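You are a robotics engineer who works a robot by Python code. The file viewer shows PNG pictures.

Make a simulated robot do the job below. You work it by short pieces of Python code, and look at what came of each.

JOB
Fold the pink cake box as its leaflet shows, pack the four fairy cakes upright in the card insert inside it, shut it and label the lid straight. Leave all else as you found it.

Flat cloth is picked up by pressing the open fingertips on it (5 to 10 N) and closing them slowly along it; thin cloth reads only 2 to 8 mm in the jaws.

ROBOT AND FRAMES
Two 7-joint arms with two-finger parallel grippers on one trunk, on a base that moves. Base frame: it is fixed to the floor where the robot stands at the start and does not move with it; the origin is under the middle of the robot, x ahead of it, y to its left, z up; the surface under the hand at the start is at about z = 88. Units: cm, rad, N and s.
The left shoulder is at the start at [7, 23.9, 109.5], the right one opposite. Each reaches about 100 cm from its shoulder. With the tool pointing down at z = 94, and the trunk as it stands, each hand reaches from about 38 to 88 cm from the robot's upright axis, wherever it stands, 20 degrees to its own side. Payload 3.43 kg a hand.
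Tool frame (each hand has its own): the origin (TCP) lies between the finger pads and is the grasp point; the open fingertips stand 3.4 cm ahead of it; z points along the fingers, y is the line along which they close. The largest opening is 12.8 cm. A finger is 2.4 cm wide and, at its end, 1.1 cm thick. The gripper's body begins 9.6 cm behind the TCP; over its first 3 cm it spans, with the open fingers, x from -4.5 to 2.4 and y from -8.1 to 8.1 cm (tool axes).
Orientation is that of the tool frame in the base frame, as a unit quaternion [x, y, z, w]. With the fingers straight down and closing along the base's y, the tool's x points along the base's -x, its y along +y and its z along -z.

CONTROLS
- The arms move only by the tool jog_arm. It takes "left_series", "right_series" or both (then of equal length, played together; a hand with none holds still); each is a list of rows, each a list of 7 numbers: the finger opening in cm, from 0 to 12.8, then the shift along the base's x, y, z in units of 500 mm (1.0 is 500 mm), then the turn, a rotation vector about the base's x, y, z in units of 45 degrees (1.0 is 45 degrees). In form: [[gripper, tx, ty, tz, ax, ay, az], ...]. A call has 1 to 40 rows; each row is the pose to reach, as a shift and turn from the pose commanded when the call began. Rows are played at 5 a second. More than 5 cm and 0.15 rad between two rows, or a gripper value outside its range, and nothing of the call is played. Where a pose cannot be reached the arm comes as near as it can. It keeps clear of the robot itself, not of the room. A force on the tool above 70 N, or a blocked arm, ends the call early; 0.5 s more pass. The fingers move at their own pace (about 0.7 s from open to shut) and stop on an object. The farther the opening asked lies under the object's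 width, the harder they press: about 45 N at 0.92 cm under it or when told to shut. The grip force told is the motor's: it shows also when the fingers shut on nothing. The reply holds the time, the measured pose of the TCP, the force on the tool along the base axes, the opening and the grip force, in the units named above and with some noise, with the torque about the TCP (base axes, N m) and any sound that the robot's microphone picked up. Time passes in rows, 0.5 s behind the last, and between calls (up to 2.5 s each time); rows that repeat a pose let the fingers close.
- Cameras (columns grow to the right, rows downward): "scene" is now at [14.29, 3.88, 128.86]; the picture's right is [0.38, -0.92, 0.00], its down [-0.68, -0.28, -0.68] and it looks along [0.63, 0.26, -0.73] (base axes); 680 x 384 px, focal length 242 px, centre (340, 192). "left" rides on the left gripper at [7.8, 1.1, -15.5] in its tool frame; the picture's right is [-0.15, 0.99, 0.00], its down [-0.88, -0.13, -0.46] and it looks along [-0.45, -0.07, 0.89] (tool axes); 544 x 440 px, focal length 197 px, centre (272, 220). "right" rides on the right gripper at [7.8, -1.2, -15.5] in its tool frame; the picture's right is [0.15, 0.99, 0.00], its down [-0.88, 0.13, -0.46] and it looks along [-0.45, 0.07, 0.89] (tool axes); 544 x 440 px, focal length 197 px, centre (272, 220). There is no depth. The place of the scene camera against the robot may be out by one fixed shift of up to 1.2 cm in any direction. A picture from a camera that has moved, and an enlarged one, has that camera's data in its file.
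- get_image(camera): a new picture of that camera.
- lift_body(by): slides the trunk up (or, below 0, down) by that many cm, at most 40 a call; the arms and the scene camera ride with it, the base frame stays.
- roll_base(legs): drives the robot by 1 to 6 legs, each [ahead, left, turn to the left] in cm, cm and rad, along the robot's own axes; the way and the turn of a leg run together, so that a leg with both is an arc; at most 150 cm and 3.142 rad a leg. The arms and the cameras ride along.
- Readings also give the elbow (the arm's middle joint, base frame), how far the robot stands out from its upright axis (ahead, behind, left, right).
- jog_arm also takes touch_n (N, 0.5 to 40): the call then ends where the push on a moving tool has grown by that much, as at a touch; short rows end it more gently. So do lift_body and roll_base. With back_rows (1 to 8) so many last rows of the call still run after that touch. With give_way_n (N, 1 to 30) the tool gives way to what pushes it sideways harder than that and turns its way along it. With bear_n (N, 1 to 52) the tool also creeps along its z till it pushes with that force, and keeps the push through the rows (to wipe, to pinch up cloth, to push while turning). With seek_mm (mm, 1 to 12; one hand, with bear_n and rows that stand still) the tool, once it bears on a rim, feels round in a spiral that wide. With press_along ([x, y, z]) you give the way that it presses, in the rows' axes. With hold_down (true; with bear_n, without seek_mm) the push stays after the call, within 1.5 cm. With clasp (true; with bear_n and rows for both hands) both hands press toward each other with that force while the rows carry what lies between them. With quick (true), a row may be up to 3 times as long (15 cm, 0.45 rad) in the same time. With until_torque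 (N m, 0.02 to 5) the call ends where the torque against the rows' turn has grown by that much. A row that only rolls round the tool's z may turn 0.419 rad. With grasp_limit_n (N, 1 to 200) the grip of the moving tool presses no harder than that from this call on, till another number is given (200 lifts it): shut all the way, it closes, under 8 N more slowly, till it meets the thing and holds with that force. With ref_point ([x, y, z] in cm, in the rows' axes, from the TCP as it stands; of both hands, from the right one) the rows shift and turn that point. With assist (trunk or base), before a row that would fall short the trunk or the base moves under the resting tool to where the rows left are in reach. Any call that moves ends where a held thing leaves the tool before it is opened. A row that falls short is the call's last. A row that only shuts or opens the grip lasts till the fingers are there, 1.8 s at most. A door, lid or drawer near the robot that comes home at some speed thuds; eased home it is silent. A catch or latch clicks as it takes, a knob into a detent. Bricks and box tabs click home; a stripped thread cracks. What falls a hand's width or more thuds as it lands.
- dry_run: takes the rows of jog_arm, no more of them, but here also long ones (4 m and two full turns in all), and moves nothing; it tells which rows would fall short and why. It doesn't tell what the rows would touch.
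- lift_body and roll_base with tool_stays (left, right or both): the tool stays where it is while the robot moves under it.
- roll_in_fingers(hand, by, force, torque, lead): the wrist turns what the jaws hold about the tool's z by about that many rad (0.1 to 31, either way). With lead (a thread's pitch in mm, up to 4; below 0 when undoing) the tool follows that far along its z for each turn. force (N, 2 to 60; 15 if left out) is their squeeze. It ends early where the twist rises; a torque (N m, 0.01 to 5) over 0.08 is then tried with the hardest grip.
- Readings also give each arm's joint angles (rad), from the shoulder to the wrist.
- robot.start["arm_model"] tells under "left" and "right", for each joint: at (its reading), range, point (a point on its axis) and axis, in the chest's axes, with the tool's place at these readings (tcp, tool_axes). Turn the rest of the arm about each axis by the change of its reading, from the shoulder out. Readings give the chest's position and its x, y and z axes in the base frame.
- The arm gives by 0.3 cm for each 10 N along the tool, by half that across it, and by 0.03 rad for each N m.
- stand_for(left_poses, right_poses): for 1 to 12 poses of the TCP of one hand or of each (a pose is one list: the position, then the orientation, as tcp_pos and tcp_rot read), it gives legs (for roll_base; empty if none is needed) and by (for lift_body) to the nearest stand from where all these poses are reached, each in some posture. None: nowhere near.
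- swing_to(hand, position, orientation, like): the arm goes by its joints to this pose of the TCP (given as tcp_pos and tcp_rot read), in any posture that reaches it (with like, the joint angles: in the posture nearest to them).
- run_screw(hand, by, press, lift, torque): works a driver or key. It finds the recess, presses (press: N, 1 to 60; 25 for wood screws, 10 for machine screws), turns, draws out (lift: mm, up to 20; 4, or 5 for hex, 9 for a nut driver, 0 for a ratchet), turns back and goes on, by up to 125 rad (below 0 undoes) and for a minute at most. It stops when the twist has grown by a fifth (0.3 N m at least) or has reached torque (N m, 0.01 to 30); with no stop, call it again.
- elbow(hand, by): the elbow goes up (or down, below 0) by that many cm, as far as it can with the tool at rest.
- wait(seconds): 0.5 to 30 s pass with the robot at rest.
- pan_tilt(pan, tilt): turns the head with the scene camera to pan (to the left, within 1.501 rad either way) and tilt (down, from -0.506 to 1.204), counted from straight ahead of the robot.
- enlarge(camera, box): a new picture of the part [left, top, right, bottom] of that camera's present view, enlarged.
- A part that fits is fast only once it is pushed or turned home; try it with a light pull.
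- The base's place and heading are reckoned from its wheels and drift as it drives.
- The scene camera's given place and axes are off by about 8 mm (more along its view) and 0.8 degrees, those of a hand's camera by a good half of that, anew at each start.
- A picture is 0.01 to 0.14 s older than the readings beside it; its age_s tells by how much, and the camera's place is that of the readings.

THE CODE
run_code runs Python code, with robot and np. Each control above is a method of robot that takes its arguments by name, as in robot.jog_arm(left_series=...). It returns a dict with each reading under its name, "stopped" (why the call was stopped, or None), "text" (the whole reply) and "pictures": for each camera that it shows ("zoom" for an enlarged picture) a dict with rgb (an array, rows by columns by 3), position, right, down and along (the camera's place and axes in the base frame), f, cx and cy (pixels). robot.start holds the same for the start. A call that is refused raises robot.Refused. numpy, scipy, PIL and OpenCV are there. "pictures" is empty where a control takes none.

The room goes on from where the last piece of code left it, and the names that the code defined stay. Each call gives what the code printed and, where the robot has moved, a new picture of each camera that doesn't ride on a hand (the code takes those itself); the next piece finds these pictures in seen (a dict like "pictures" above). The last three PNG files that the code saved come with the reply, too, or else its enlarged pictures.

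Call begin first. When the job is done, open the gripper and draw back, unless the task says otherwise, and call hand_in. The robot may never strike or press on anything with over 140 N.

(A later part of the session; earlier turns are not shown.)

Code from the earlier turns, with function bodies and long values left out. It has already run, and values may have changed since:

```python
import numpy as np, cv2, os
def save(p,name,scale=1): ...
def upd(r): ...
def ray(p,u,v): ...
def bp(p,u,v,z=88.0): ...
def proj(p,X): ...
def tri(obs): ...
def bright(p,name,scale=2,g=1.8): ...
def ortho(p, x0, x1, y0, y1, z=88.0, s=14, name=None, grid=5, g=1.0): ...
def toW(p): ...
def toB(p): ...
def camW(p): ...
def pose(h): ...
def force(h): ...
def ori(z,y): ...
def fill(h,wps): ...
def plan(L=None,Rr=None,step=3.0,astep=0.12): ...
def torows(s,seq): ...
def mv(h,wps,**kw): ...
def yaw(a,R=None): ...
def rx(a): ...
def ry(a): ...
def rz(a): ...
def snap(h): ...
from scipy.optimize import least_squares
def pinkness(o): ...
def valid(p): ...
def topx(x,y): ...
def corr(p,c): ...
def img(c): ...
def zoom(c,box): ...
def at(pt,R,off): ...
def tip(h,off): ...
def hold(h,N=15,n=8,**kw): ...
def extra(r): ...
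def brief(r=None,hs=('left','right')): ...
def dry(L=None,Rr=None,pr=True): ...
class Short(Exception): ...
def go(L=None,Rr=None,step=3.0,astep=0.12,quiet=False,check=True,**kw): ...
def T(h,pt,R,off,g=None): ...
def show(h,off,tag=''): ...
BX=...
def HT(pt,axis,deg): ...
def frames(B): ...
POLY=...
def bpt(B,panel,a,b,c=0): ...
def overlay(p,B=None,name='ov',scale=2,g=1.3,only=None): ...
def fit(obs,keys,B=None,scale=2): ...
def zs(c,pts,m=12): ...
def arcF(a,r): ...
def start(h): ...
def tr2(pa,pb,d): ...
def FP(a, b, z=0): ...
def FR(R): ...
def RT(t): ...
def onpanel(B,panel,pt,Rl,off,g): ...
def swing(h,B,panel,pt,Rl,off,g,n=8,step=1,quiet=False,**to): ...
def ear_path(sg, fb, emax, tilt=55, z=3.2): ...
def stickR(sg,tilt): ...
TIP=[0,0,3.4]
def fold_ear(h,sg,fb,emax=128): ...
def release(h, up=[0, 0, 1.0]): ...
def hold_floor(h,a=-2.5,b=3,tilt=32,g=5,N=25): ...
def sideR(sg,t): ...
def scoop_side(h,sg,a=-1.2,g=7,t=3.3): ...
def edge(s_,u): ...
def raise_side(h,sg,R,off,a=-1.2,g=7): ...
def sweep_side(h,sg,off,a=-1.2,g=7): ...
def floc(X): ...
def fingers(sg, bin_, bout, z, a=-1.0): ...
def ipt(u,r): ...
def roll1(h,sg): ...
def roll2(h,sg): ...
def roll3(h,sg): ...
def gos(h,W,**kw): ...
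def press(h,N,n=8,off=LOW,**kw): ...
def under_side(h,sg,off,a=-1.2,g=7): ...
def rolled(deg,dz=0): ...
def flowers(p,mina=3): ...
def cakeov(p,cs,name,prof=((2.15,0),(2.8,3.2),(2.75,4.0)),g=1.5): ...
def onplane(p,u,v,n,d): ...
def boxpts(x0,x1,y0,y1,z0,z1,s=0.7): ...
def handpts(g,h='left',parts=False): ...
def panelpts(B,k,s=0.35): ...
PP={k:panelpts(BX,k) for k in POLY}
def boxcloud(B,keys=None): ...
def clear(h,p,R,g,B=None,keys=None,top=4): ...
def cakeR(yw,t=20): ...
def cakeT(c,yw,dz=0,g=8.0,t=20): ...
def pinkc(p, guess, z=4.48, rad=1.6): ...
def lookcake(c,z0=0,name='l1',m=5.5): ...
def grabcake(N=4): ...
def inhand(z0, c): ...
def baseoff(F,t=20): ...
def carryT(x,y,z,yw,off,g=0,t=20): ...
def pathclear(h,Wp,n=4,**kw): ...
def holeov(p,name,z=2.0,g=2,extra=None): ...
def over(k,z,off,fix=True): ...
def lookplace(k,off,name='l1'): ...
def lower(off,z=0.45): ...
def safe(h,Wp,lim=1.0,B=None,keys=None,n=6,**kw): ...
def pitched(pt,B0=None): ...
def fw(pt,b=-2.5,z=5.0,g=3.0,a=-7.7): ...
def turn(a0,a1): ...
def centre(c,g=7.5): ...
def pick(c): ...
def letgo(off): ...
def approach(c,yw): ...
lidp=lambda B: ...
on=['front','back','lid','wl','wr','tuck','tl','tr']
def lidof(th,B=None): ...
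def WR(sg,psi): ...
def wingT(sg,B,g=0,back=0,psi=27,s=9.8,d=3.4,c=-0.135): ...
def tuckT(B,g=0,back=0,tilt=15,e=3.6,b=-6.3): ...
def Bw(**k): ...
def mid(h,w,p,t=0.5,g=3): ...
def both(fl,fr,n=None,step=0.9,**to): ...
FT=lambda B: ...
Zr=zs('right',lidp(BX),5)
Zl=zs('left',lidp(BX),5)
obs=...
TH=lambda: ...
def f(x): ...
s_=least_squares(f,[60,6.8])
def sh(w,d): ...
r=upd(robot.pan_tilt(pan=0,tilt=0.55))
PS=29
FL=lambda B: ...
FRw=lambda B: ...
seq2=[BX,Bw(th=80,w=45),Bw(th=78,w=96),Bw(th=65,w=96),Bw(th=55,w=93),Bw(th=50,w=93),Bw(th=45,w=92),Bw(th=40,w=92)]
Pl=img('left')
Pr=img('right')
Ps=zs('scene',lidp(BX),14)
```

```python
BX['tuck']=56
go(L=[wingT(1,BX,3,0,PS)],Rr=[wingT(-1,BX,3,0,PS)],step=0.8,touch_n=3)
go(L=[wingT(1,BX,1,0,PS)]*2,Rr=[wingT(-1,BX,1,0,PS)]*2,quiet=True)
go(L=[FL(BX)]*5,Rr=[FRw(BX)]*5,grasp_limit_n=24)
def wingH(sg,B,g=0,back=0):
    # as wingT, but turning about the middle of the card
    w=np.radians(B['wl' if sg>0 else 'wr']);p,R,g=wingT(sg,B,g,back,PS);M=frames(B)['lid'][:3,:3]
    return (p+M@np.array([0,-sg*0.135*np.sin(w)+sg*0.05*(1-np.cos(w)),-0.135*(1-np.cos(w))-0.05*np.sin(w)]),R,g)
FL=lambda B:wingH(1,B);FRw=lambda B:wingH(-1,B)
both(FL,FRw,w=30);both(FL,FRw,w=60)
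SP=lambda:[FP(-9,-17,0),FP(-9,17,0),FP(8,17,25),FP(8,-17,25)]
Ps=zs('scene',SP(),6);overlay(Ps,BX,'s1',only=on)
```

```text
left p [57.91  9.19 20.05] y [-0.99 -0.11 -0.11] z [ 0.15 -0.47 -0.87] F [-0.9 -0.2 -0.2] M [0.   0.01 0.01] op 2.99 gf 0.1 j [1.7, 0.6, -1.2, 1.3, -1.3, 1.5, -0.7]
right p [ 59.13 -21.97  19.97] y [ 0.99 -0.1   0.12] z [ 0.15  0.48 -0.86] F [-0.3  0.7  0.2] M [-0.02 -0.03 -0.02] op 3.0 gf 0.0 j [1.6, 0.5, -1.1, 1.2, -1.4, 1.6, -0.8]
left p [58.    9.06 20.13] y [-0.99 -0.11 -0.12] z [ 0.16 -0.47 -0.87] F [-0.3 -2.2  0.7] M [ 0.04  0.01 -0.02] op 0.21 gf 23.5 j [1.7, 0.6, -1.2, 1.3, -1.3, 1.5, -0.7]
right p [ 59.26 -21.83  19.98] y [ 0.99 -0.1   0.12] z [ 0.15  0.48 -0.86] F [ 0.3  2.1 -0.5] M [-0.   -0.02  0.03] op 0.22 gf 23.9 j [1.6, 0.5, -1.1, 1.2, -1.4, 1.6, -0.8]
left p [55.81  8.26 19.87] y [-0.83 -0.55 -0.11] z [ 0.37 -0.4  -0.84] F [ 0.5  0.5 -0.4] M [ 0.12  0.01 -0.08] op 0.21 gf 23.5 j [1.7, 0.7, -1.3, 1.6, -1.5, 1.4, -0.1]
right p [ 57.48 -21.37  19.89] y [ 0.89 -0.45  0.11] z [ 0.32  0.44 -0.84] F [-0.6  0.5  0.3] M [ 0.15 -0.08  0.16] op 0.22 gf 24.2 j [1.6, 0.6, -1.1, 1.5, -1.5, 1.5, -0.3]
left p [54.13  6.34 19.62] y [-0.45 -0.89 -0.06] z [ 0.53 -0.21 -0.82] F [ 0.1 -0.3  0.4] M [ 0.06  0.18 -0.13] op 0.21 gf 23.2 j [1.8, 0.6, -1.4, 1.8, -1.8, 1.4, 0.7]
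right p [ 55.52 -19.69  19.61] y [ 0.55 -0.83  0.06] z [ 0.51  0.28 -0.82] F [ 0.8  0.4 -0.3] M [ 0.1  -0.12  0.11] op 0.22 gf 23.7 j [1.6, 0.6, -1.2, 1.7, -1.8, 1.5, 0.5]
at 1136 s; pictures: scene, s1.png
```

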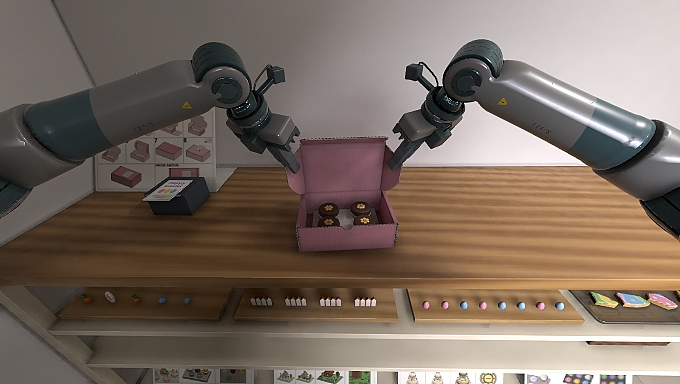

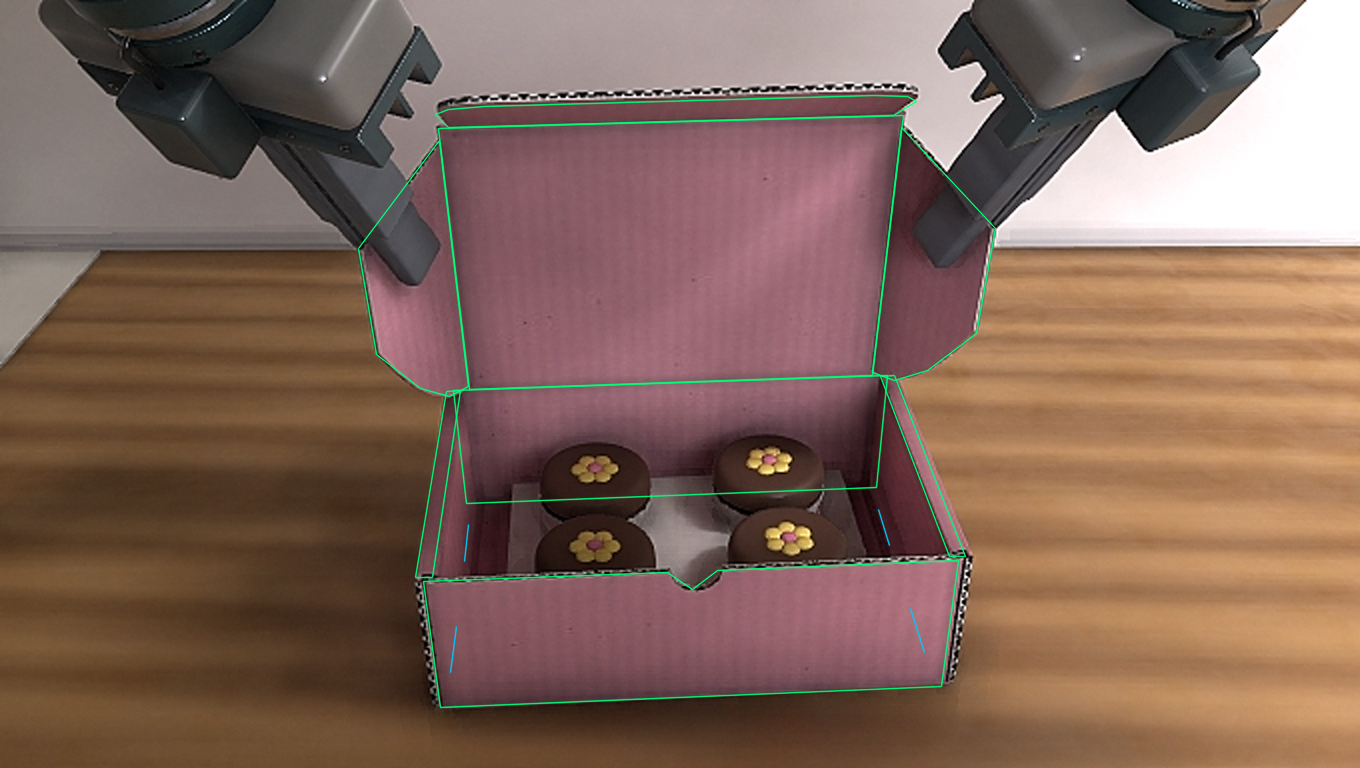

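```python
both(FL,FRw,w=82);both(FL,FRw,w=93.5)
both(FL,FRw,th=70)
Ps=zs('scene',[FP(-9,-14,2),FP(-9,14,2),FP(8,14,20),FP(8,-14,20)],4);save(Ps,'s1',2)
bright(zs('left',[FP(8,8,6),FP(8,13,9),FP(-6,13,6),FP(-6,8,9)],10),'l1',2,1.8);bright(zs('right',[FP(8,-8,6),FP(8,-13,9),FP(-6,-13,6),FP(-6,-8,9)],10),'r1',2,1.8)
```

```text
left p [53.53  4.43 19.6 ] y [-0.08 -1.   -0.02] z [ 0.58 -0.03 -0.81] F [ 0.1 -0.8  0.1] M [ 0.02  0.09 -0.16] op 0.21 gf 23.8 j [1.8, 0.5, -1.4, 1.8, -1.9, 1.6, 1.2]
right p [ 54.88 -17.81  19.52] y [ 0.21 -0.98  0.02] z [ 0.57  0.11 -0.81] F [0.3 0.3 0. ] M [ 0.13 -0.13  0.16] op 0.22 gf 23.7 j [1.7, 0.5, -1.3, 1.8, -1.9, 1.6, 1.0]
left p [53.54  3.58 19.5 ] y [ 0.11 -0.99  0.  ] z [ 0.58  0.06 -0.81] F [-0.2 -1.9  1.1] M [-0.03 -0.02 -0.23] op 0.21 gf 23.6 j [1.8, 0.5, -1.4, 1.8, -1.9, 1.7, 1.4]
right p [ 54.83 -16.9   19.51] y [ 0.   -1.   -0.01] z [ 0.58  0.01 -0.81] F [ 0.1  2.2 -0.1] M [ 0.14 -0.02  0.26] op 0.22 gf 24.1 j [1.7, 0.5, -1.3, 1.8, -2.0, 1.7, 1.2]
left p [50.99  3.37 17.84] y [ 0.11 -0.99  0.02] z [ 0.75  0.07 -0.66] F [ 0.3 -2.   0.6] M [ 0.06  0.1  -0.17] op 0.21 gf 23.4 j [1.8, 0.5, -1.5, 2.0, -2.2, 1.7, 1.6]
right p [ 52.19 -16.91  17.77] y [ 0.01 -1.   -0.02] z [ 0.75  0.02 -0.66] F [-0.1  0.8  0.1] M [ 0.01 -0.02  0.22] op 0.22 gf 23.6 j [1.6, 0.5, -1.3, 2.0, -2.2, 1.7, 1.4]
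at 1141 s; pictures: scene, s1.png, l1.png, r1.png
```

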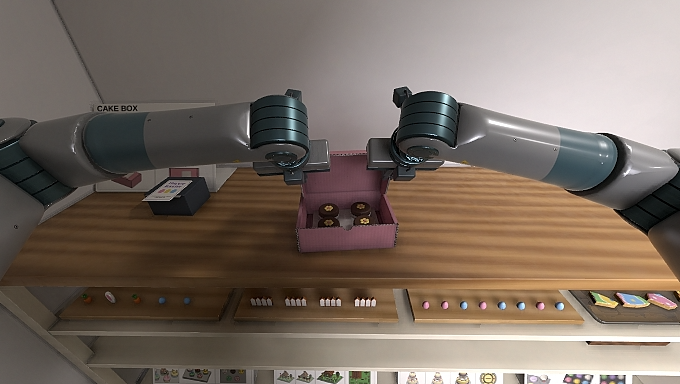

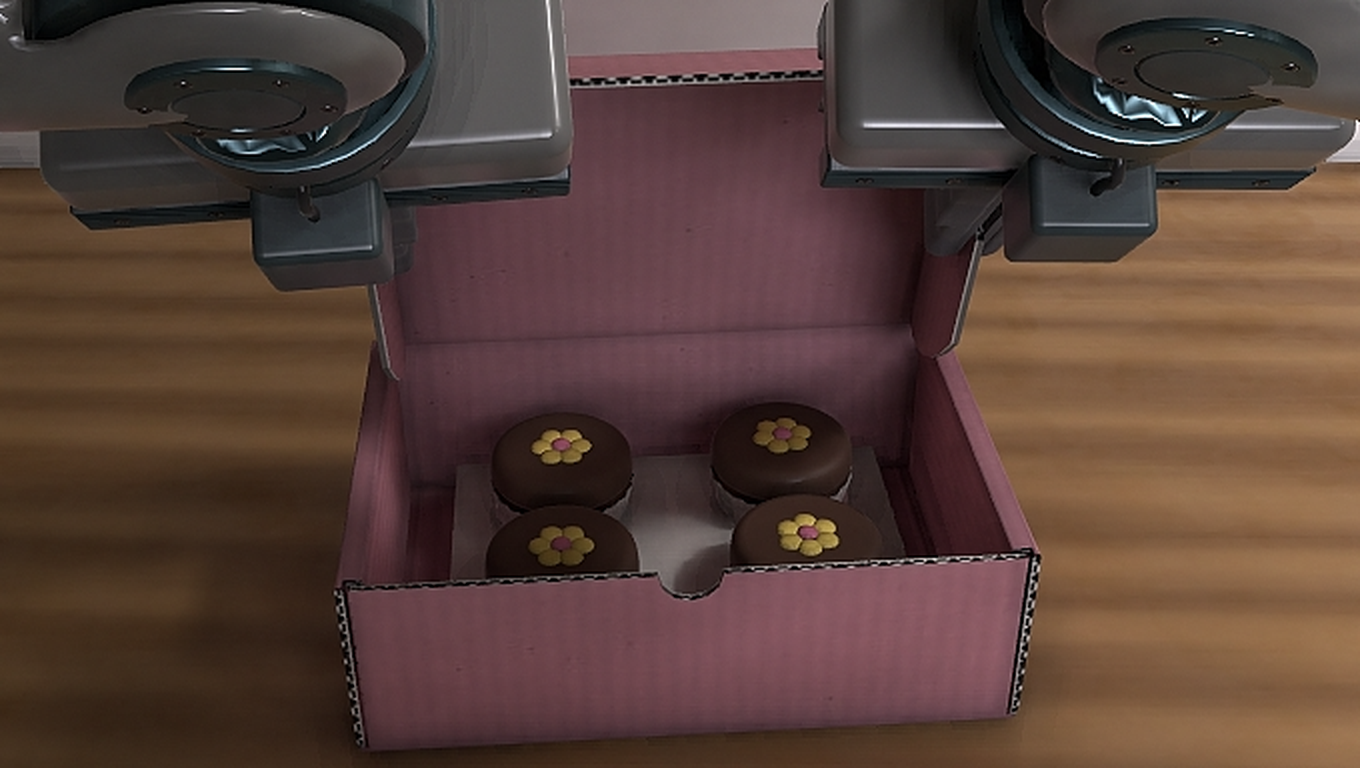

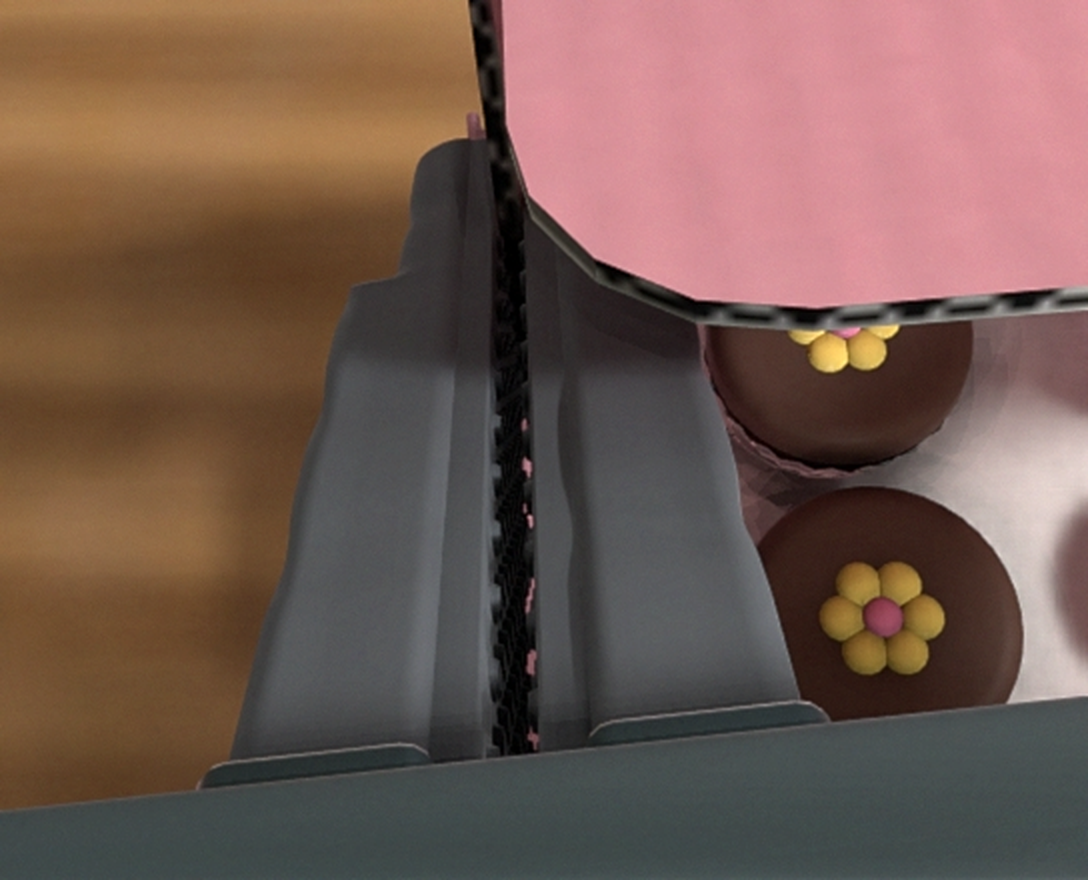

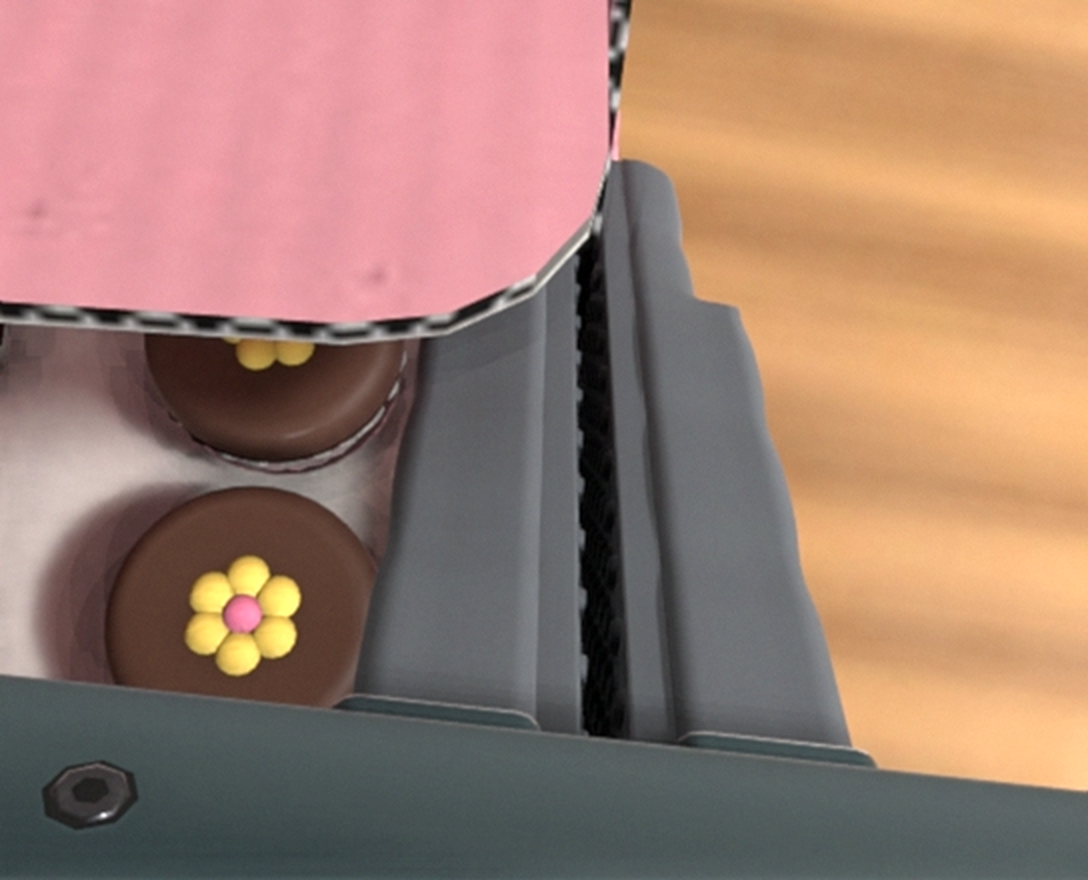

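```python
both(FL,FRw,th=64,step=0.5);both(FL,FRw,th=58,step=0.5)
bright(zs('scene',[FP(8,8,6),FP(8,13,11),FP(0,13,5),FP(0,8,9)],6),'s0',2,2.0);bright(zs('scene',[FP(8,-8,6),FP(8,-13,11),FP(0,-13,5),FP(0,-8,9)],6),'s1',2,2.0)
```

```text
left p [49.87  3.22 16.95] y [ 0.11 -0.99  0.02] z [ 0.81  0.08 -0.58] F [ 1.2 -0.3  0.8] M [ 0.11  0.16 -0.08] op 0.21 gf 23.3 j [1.8, 0.5, -1.5, 2.1, -2.3, 1.7, 1.7]
right p [ 50.97 -17.1   16.87] y [ 0.01 -1.   -0.03] z [ 0.82  0.02 -0.58] F [-0.7  0.7  0.1] M [ 0.05 -0.06  0.14] op 0.22 gf 23.6 j [1.6, 0.6, -1.4, 2.1, -2.4, 1.7, 1.4]
left p [48.99  3.23 15.79] y [ 0.11 -0.99  0.03] z [ 0.87  0.08 -0.49] F [ 0.2 -1.2  0.1] M [ 0.11  0.12 -0.02] op 0.21 gf 23.2 j [1.7, 0.5, -1.6, 2.2, -2.5, 1.8, 1.8]
right p [ 50.15 -17.09  15.69] y [ 0.01 -1.   -0.03] z [ 0.87  0.02 -0.49] F [-1.2  0.7 -0.2] M [0.07 0.11 0.13] op 0.22 gf 23.5 j [1.6, 0.6, -1.4, 2.2, -2.5, 1.7, 1.5]
at 1143 s; pictures: scene, s0.png, s1.png
```

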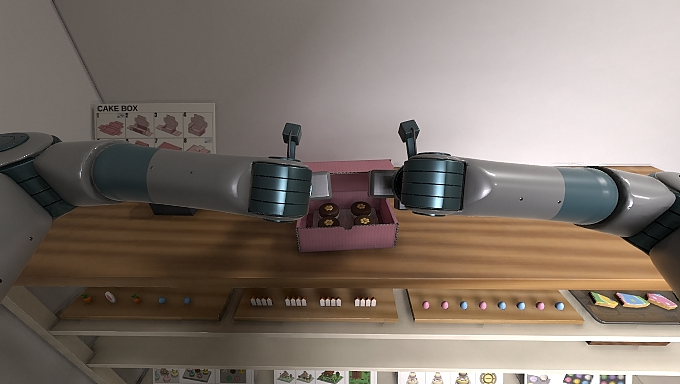

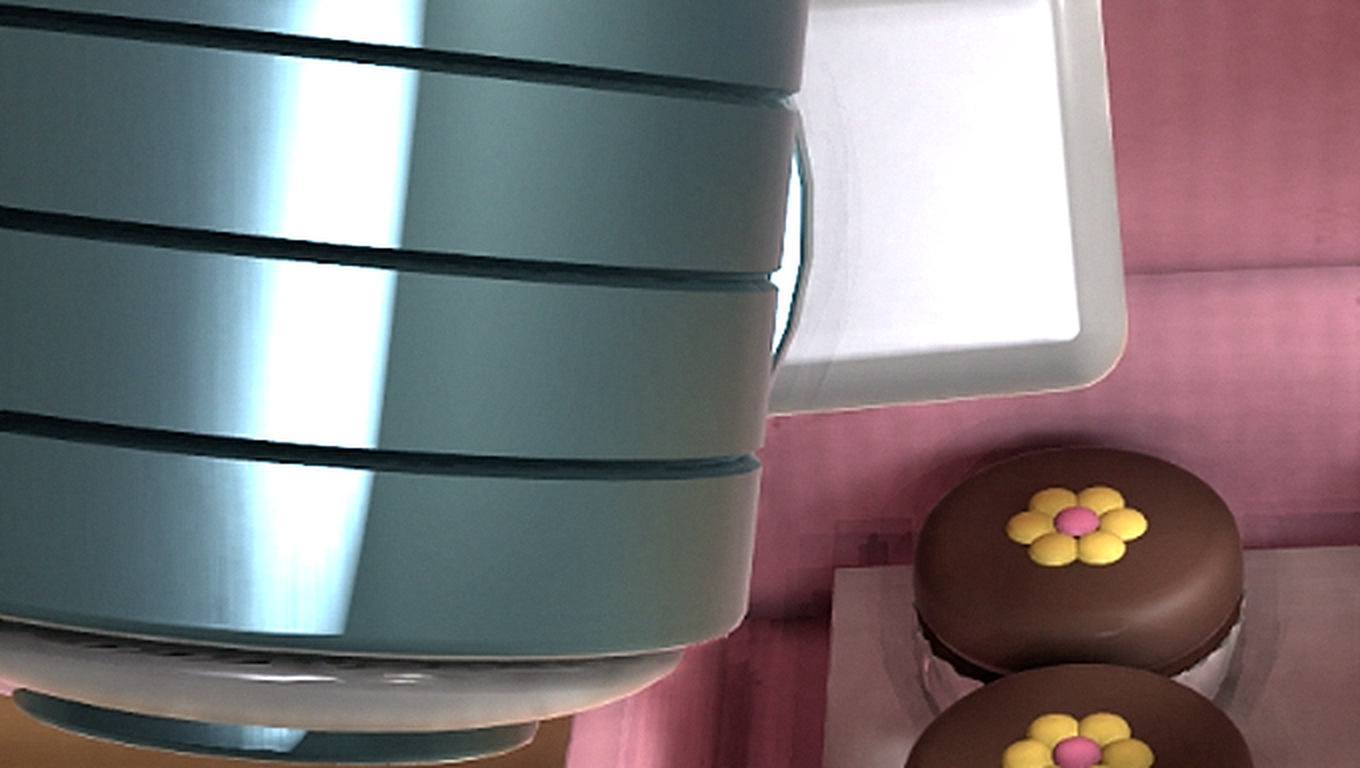

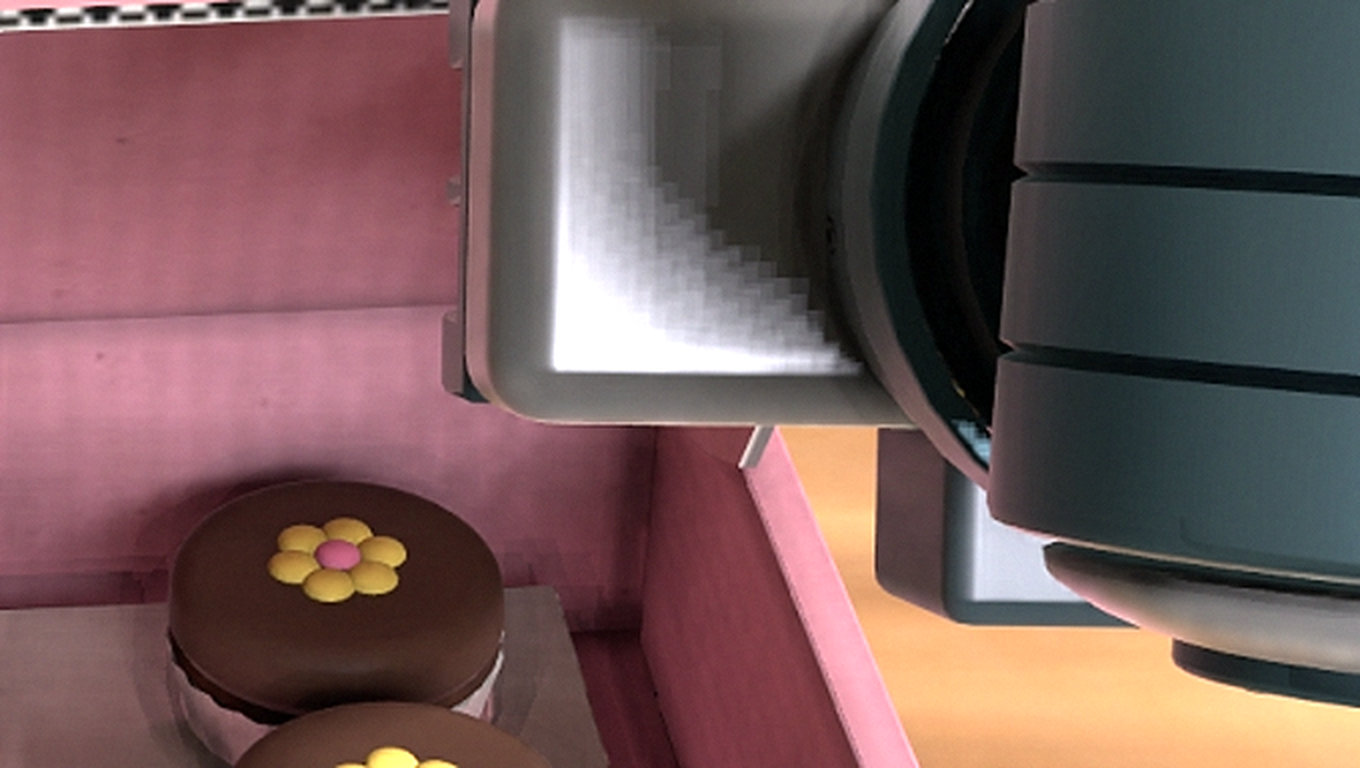

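```python
for th in(53,48,44,41):
    both(FL,FRw,th=th,step=0.5,w=93)
    if max(np.linalg.norm(force(h)) for h in('left','right'))>5: raise RuntimeError('resists')
bright(img('left'),'l1',2,1.8);bright(img('right'),'r1',2,1.8)
save(zs('scene',SP(),6),'s1',2)
```

```text
left p [48.4   3.24 14.89] y [ 0.09 -1.    0.03] z [ 0.91  0.07 -0.41] F [-0.1 -3.2 -0.3] M [ 0.15 -0.04 -0.12] op 0.21 gf 24.1 j [1.8, 0.5, -1.7, 2.3, -2.6, 1.8, 1.9]
right p [ 49.53 -17.23  14.72] y [ 0.02 -1.   -0.03] z [ 0.91  0.04 -0.41] F [ 0.3  1.9 -0.1] M [0.01 0.24 0.13] op 0.22 gf 23.9 j [1.5, 0.6, -1.4, 2.3, -2.7, 1.7, 1.5]
left p [47.73  3.12 13.85] y [ 0.09 -1.    0.03] z [ 0.94  0.08 -0.33] F [ 2.2 -1.9  0.8] M [ 0.17  0.12 -0.04] op 0.21 gf 23.8 j [1.8, 0.5, -1.9, 2.3, -2.7, 1.8, 2.0]
right p [ 49.   -17.23  13.66] y [ 0.03 -1.   -0.03] z [ 0.94  0.04 -0.33] F [-0.8  1.8  0.5] M [0.01 0.03 0.17] op 0.22 gf 23.6 j [1.5, 0.6, -1.5, 2.3, -2.8, 1.7, 1.6]
left p [47.29  3.13 12.99] y [ 0.1  -0.99  0.03] z [ 0.96  0.09 -0.27] F [1.5 0.6 1.4] M [0.03 0.34 0.02] op 0.21 gf 23.6 j [1.8, 0.4, -2.0, 2.3, -2.7, 1.8, 2.1]
right p [ 48.47 -17.24  12.84] y [ 0.03 -1.   -0.04] z [ 0.96  0.04 -0.27] F [-0.2  0.6 -0.6] M [ 0.01 -0.15  0.12] op 0.22 gf 24.2 j [1.8, 0.5, -2.0, 2.3, -2.9, 1.6, 2.0]
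left p [46.96  3.02 12.32] y [ 0.1  -0.99  0.04] z [ 0.97  0.09 -0.22] F [0.7 0.2 2.2] M [0.04 0.12 0.03] op 0.21 gf 23.4 j [1.9, 0.4, -2.1, 2.3, -2.8, 1.8, 2.2]
right p [ 48.26 -17.27  12.15] y [ 0.03 -1.   -0.04] z [ 0.98  0.04 -0.22] F [-0.8  0.2  0.3] M [-0.02  0.07  0.09] op 0.22 gf 24.4 j [2.1, 0.3, -2.4, 2.4, -2.9, 1.6, 2.4]
at 1148 s; pictures: scene, l1.png, r1.png, s1.png
```

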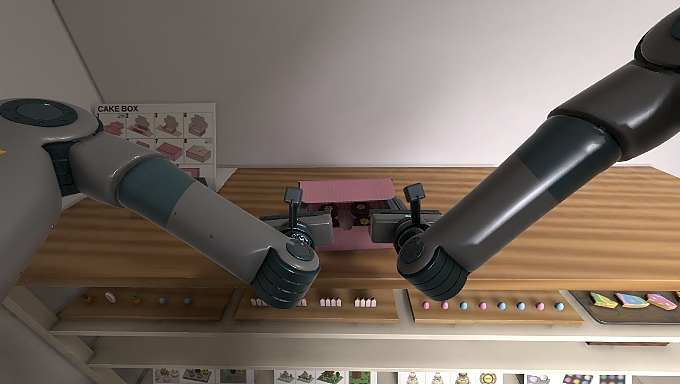

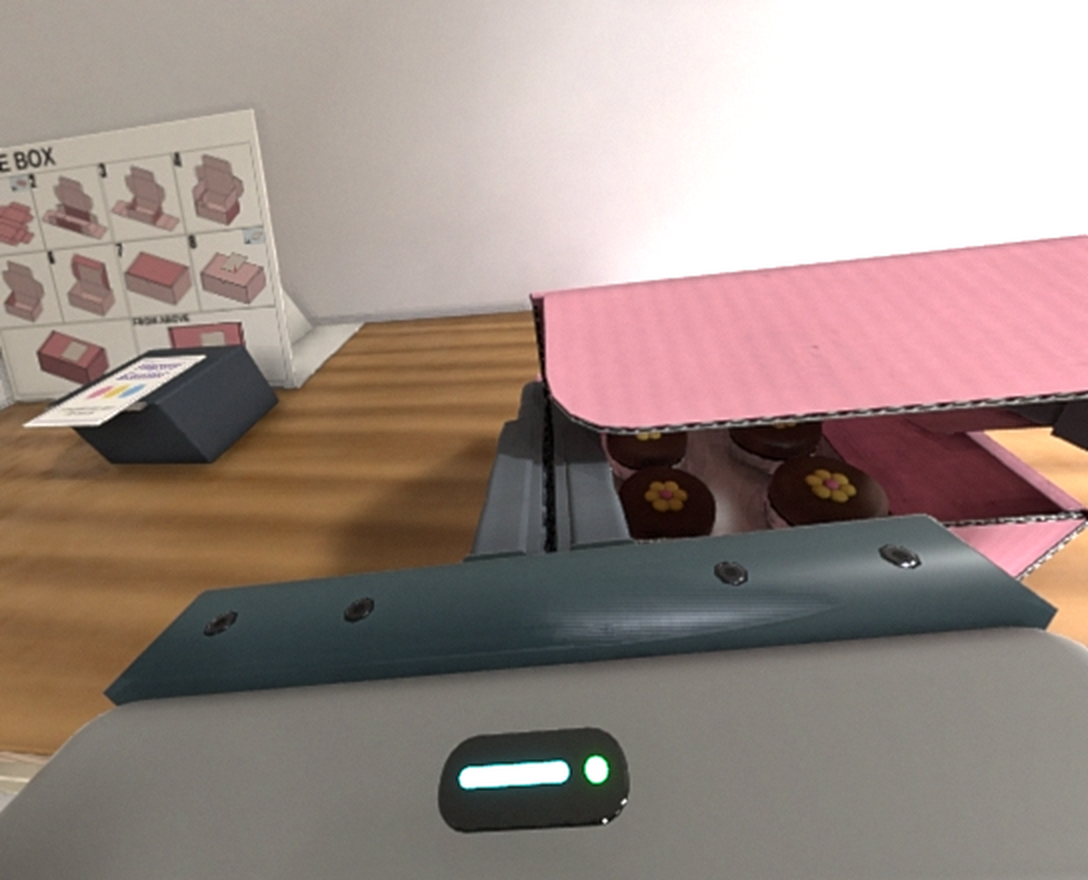

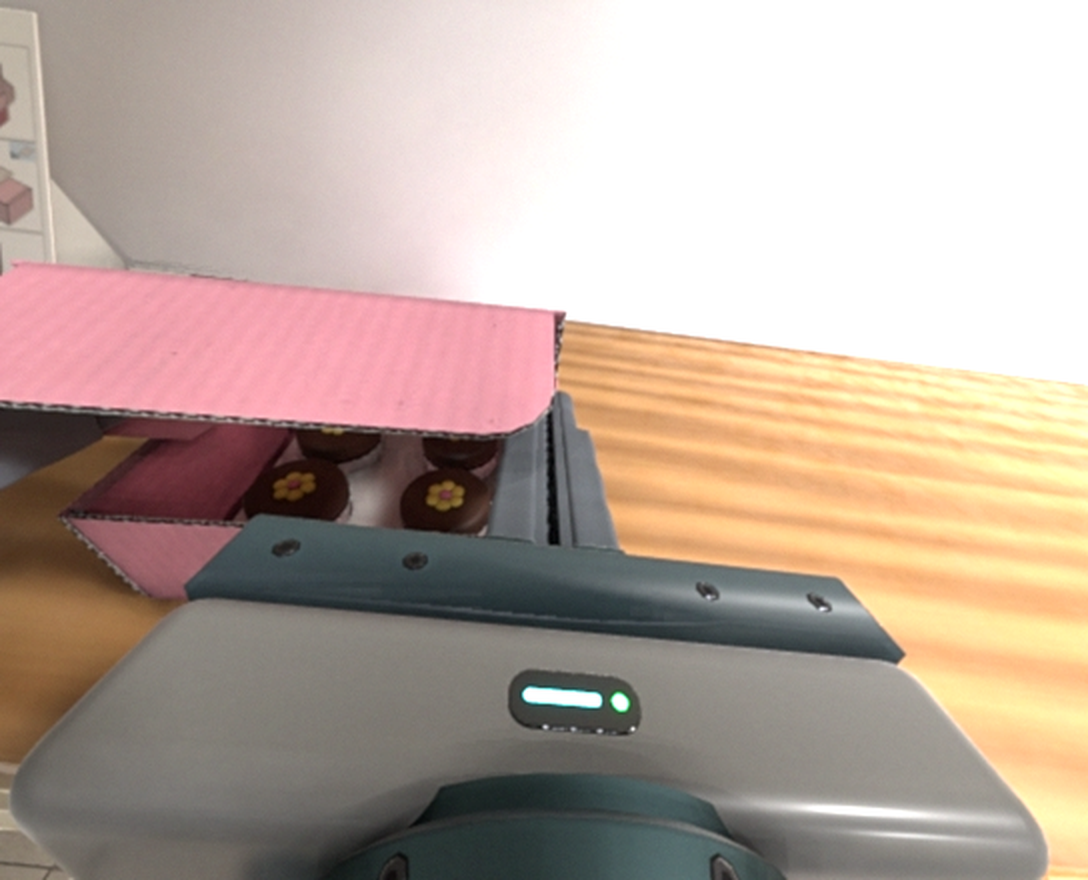

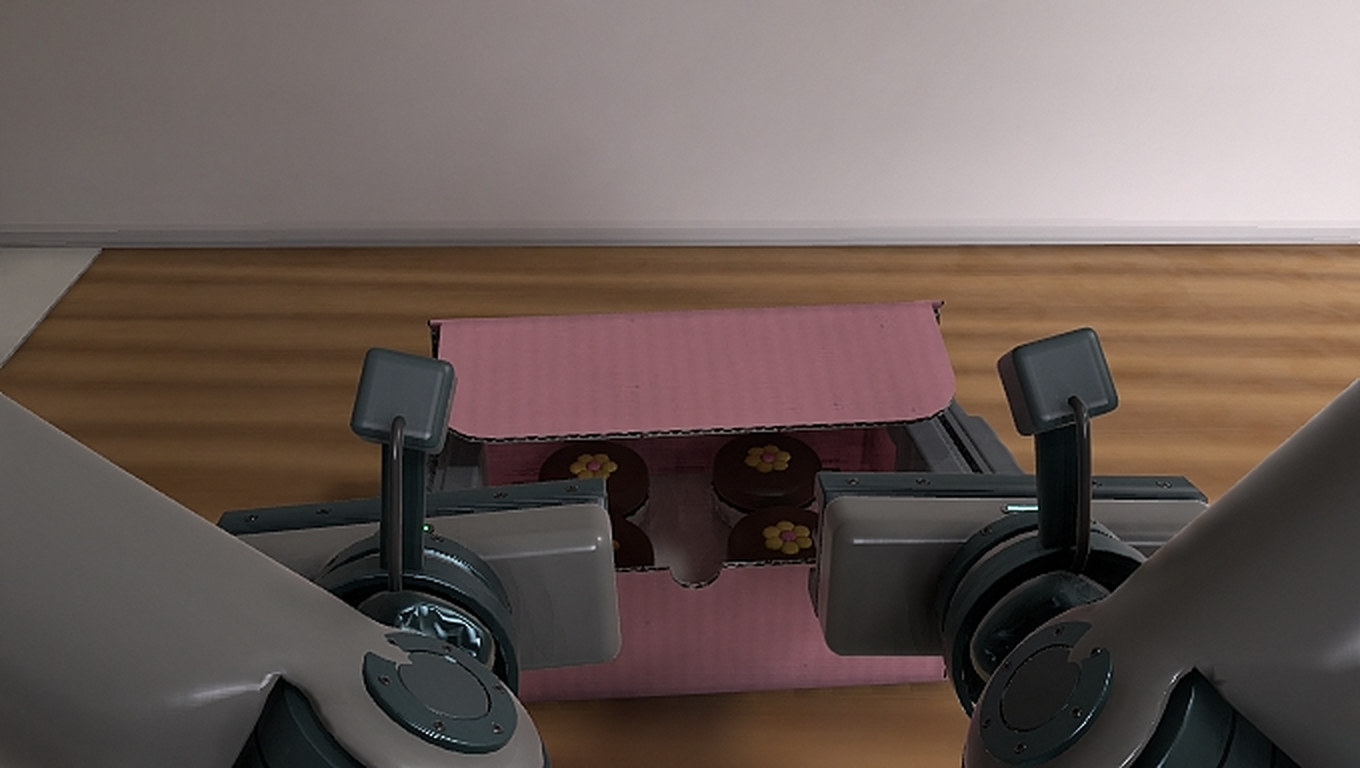

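```python
BX.update(wl=90,wr=90);Bk=dict(BX,wl=93,wr=93)
w0=wingH(-1,Bk,1.5);w1=wingH(-1,dict(BX,wr=88),1.5,4.8)
side=rz(BX['yaw']).apply([0,-1,0])
w2=(w1[0]+side*7+[1,0,0],rz(12)*w1[1],1.5)
w3=T('right',FP(-4,-25,16),wingT(-1,Bw(th=75,w=55))[1],TIP,3)
w4=T('right',FP(-4,-23,20),FR(ry(-15)*rx(25)*yaw(-90)),TIP,7.6)
ok=dry(None,[w0,w1,w2,w3,w4])
for w in(w1,w2,w3,w4): print(clear('right',*w))
if not ok: raise RuntimeError('reach')
go(Rr=[(w0[0],w0[1],0.8),w0,w0],quiet=True)
go(Rr=[w1],step=0.7)
bright(img('right'),'r1',2,1.8)
```

```text
right hand would fall short: row 3, 4 (row 3: joint 3, 4, 5 at its end (1 is at the shoulder); short by 7.0 cm and 0.209 rad; another posture of the arm reaches the last pose; with assist the robot looks for a place from which the rows are in reach)
[(1.4, 'f-', 'tuck'), (1.4, 'f-', 'wr'), (1.6, 'f+', 'wr'), (2.5, 'f+', 'tuck')]
[(4.9, 'f-', 'wr'), (5.3, 'f-', 'sr'), (5.7, 'f-', 'front'), (5.8, 'f-', 'ir')]
[(11.9, 'f-', 'lid'), (11.9, 'f-', 'wr'), (12.3, 'f-', 'tuck'), (13.8, 'f-', 'sr')]
[(12.3, 'f-', 'tuck'), (12.4, 'f-', 'lid'), (12.6, 'f+', 'lid'), (12.6, 'f+', 'wr')]
Traceback (most recent call last):
  File "code143", line 9, in <module>
    if not ok: raise RuntimeError('reach')
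               ^^^^^^^^^^^^^^^^^^^^^^^^^^^
RuntimeError: reach
at 1148 s; pictures: scene
```

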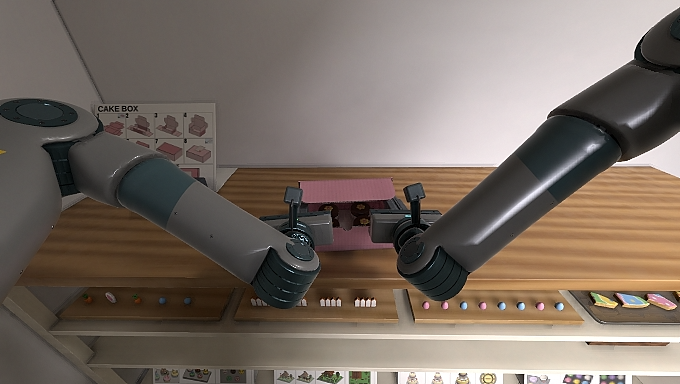

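```python
def fwdR(pitch,yw): return FR(rz(yw)*ry(pitch)*ori([1,0,0],[0,-1,0]))
print(floc(w1[0]+w1[1].apply(TIP)))
Wp=[T('right',FP(-7,-16.5,10.5),fwdR(17,-14),TIP,1.5),T('right',FP(-4,-22,11),fwdR(27,-17),TIP,1.5),T('right',FP(-2,-26,14),fwdR(42,-5),TIP,3),w3,w4]
ok=dry(None,[w0,w1]+Wp)
if not ok: raise RuntimeError('reach')
go(Rr=[(w0[0],w0[1],0.8),w0,w0],quiet=True)
go(Rr=[w1],step=0.7)
bright(img('right'),'r1',2,1.8)
pathclear('right',Wp,n=6)
```

```text
[ -6.68038813 -10.69812745  12.57237683]
every row is in reach
right p [ 43.55 -17.99  13.35] y [ 0.08 -1.    0.03] z [ 0.97  0.07 -0.21] F [-0.3 -0.3  1. ] M [ 0.01 -0.    0.03] op 1.49 gf 0.1 j [2.3, 0.2, -2.6, 2.5, -2.9, 1.6, 2.6]
clear [(0.5, 'f-', 'wr'), (2.6, 'f-', 'sr'), (4.5, 'body', 'tuck'), (10.7, 'f-', 'wr'), (10.3, 'f-', 'lid')]
at 1151 s; pictures: scene, r1.png
```

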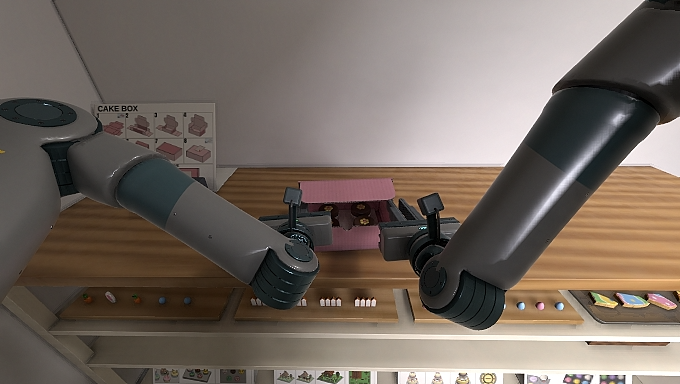

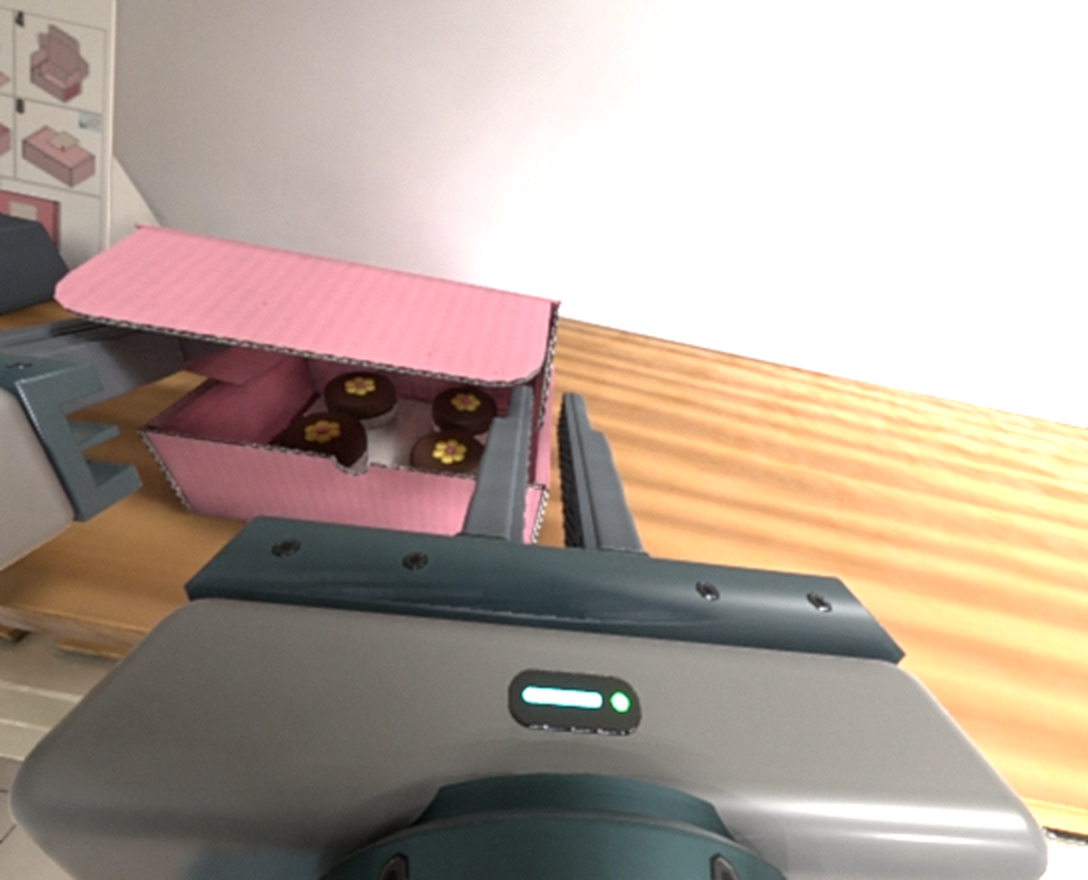

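```python
Wp=[T('right',FP(-7.2,-16.5,12.2),fwdR(15,-13),TIP,1.5)]+Wp[1:]
safe('right',Wp[:1],lim=0.9,step=1,astep=0.05)
safe('right',Wp[1:],lim=2,step=2,astep=0.1)
Pr=zs('right',[FP(-11,-12,0),FP(9,-12,0),FP(-11,12,18),FP(9,12,8),FP(-11,-12,18)],5);overlay(Pr,BX,'r1',g=1.4,only=['wr','wl','lid','tuck','front','sr'])
Ps=zs('scene',SP(),6);overlay(Ps,BX,'s1',only=['lid','tuck','front'])
```

```text
clear [(1.0, 'f-', 'wr')]
right p [ 43.57 -23.08  12.96] y [-0.17 -0.99  0.  ] z [ 0.95 -0.16 -0.26] F [-0.5  0.3 -0.6] M [0.01 0.01 0.  ] op 1.49 gf 0.0 j [2.2, 0.3, -2.4, 2.5, -2.6, 1.7, 2.5]
clear [(2.9, 'f-', 'tuck'), (4.5, 'body', 'tuck'), (10.7, 'f-', 'wr'), (10.3, 'f-', 'lid')]
right p [ 49.55 -31.39  22.94] y [0.96 0.06 0.26] z [ 0.21  0.44 -0.87] F [ 0.3  0.  -0.2] M [ 0.02 -0.03  0.02] op 7.59 gf 0.1 j [2.2, 0.9, -1.9, 1.6, -1.0, 1.2, -1.0]
at 1159 s; pictures: scene, r1.png, s1.png
```

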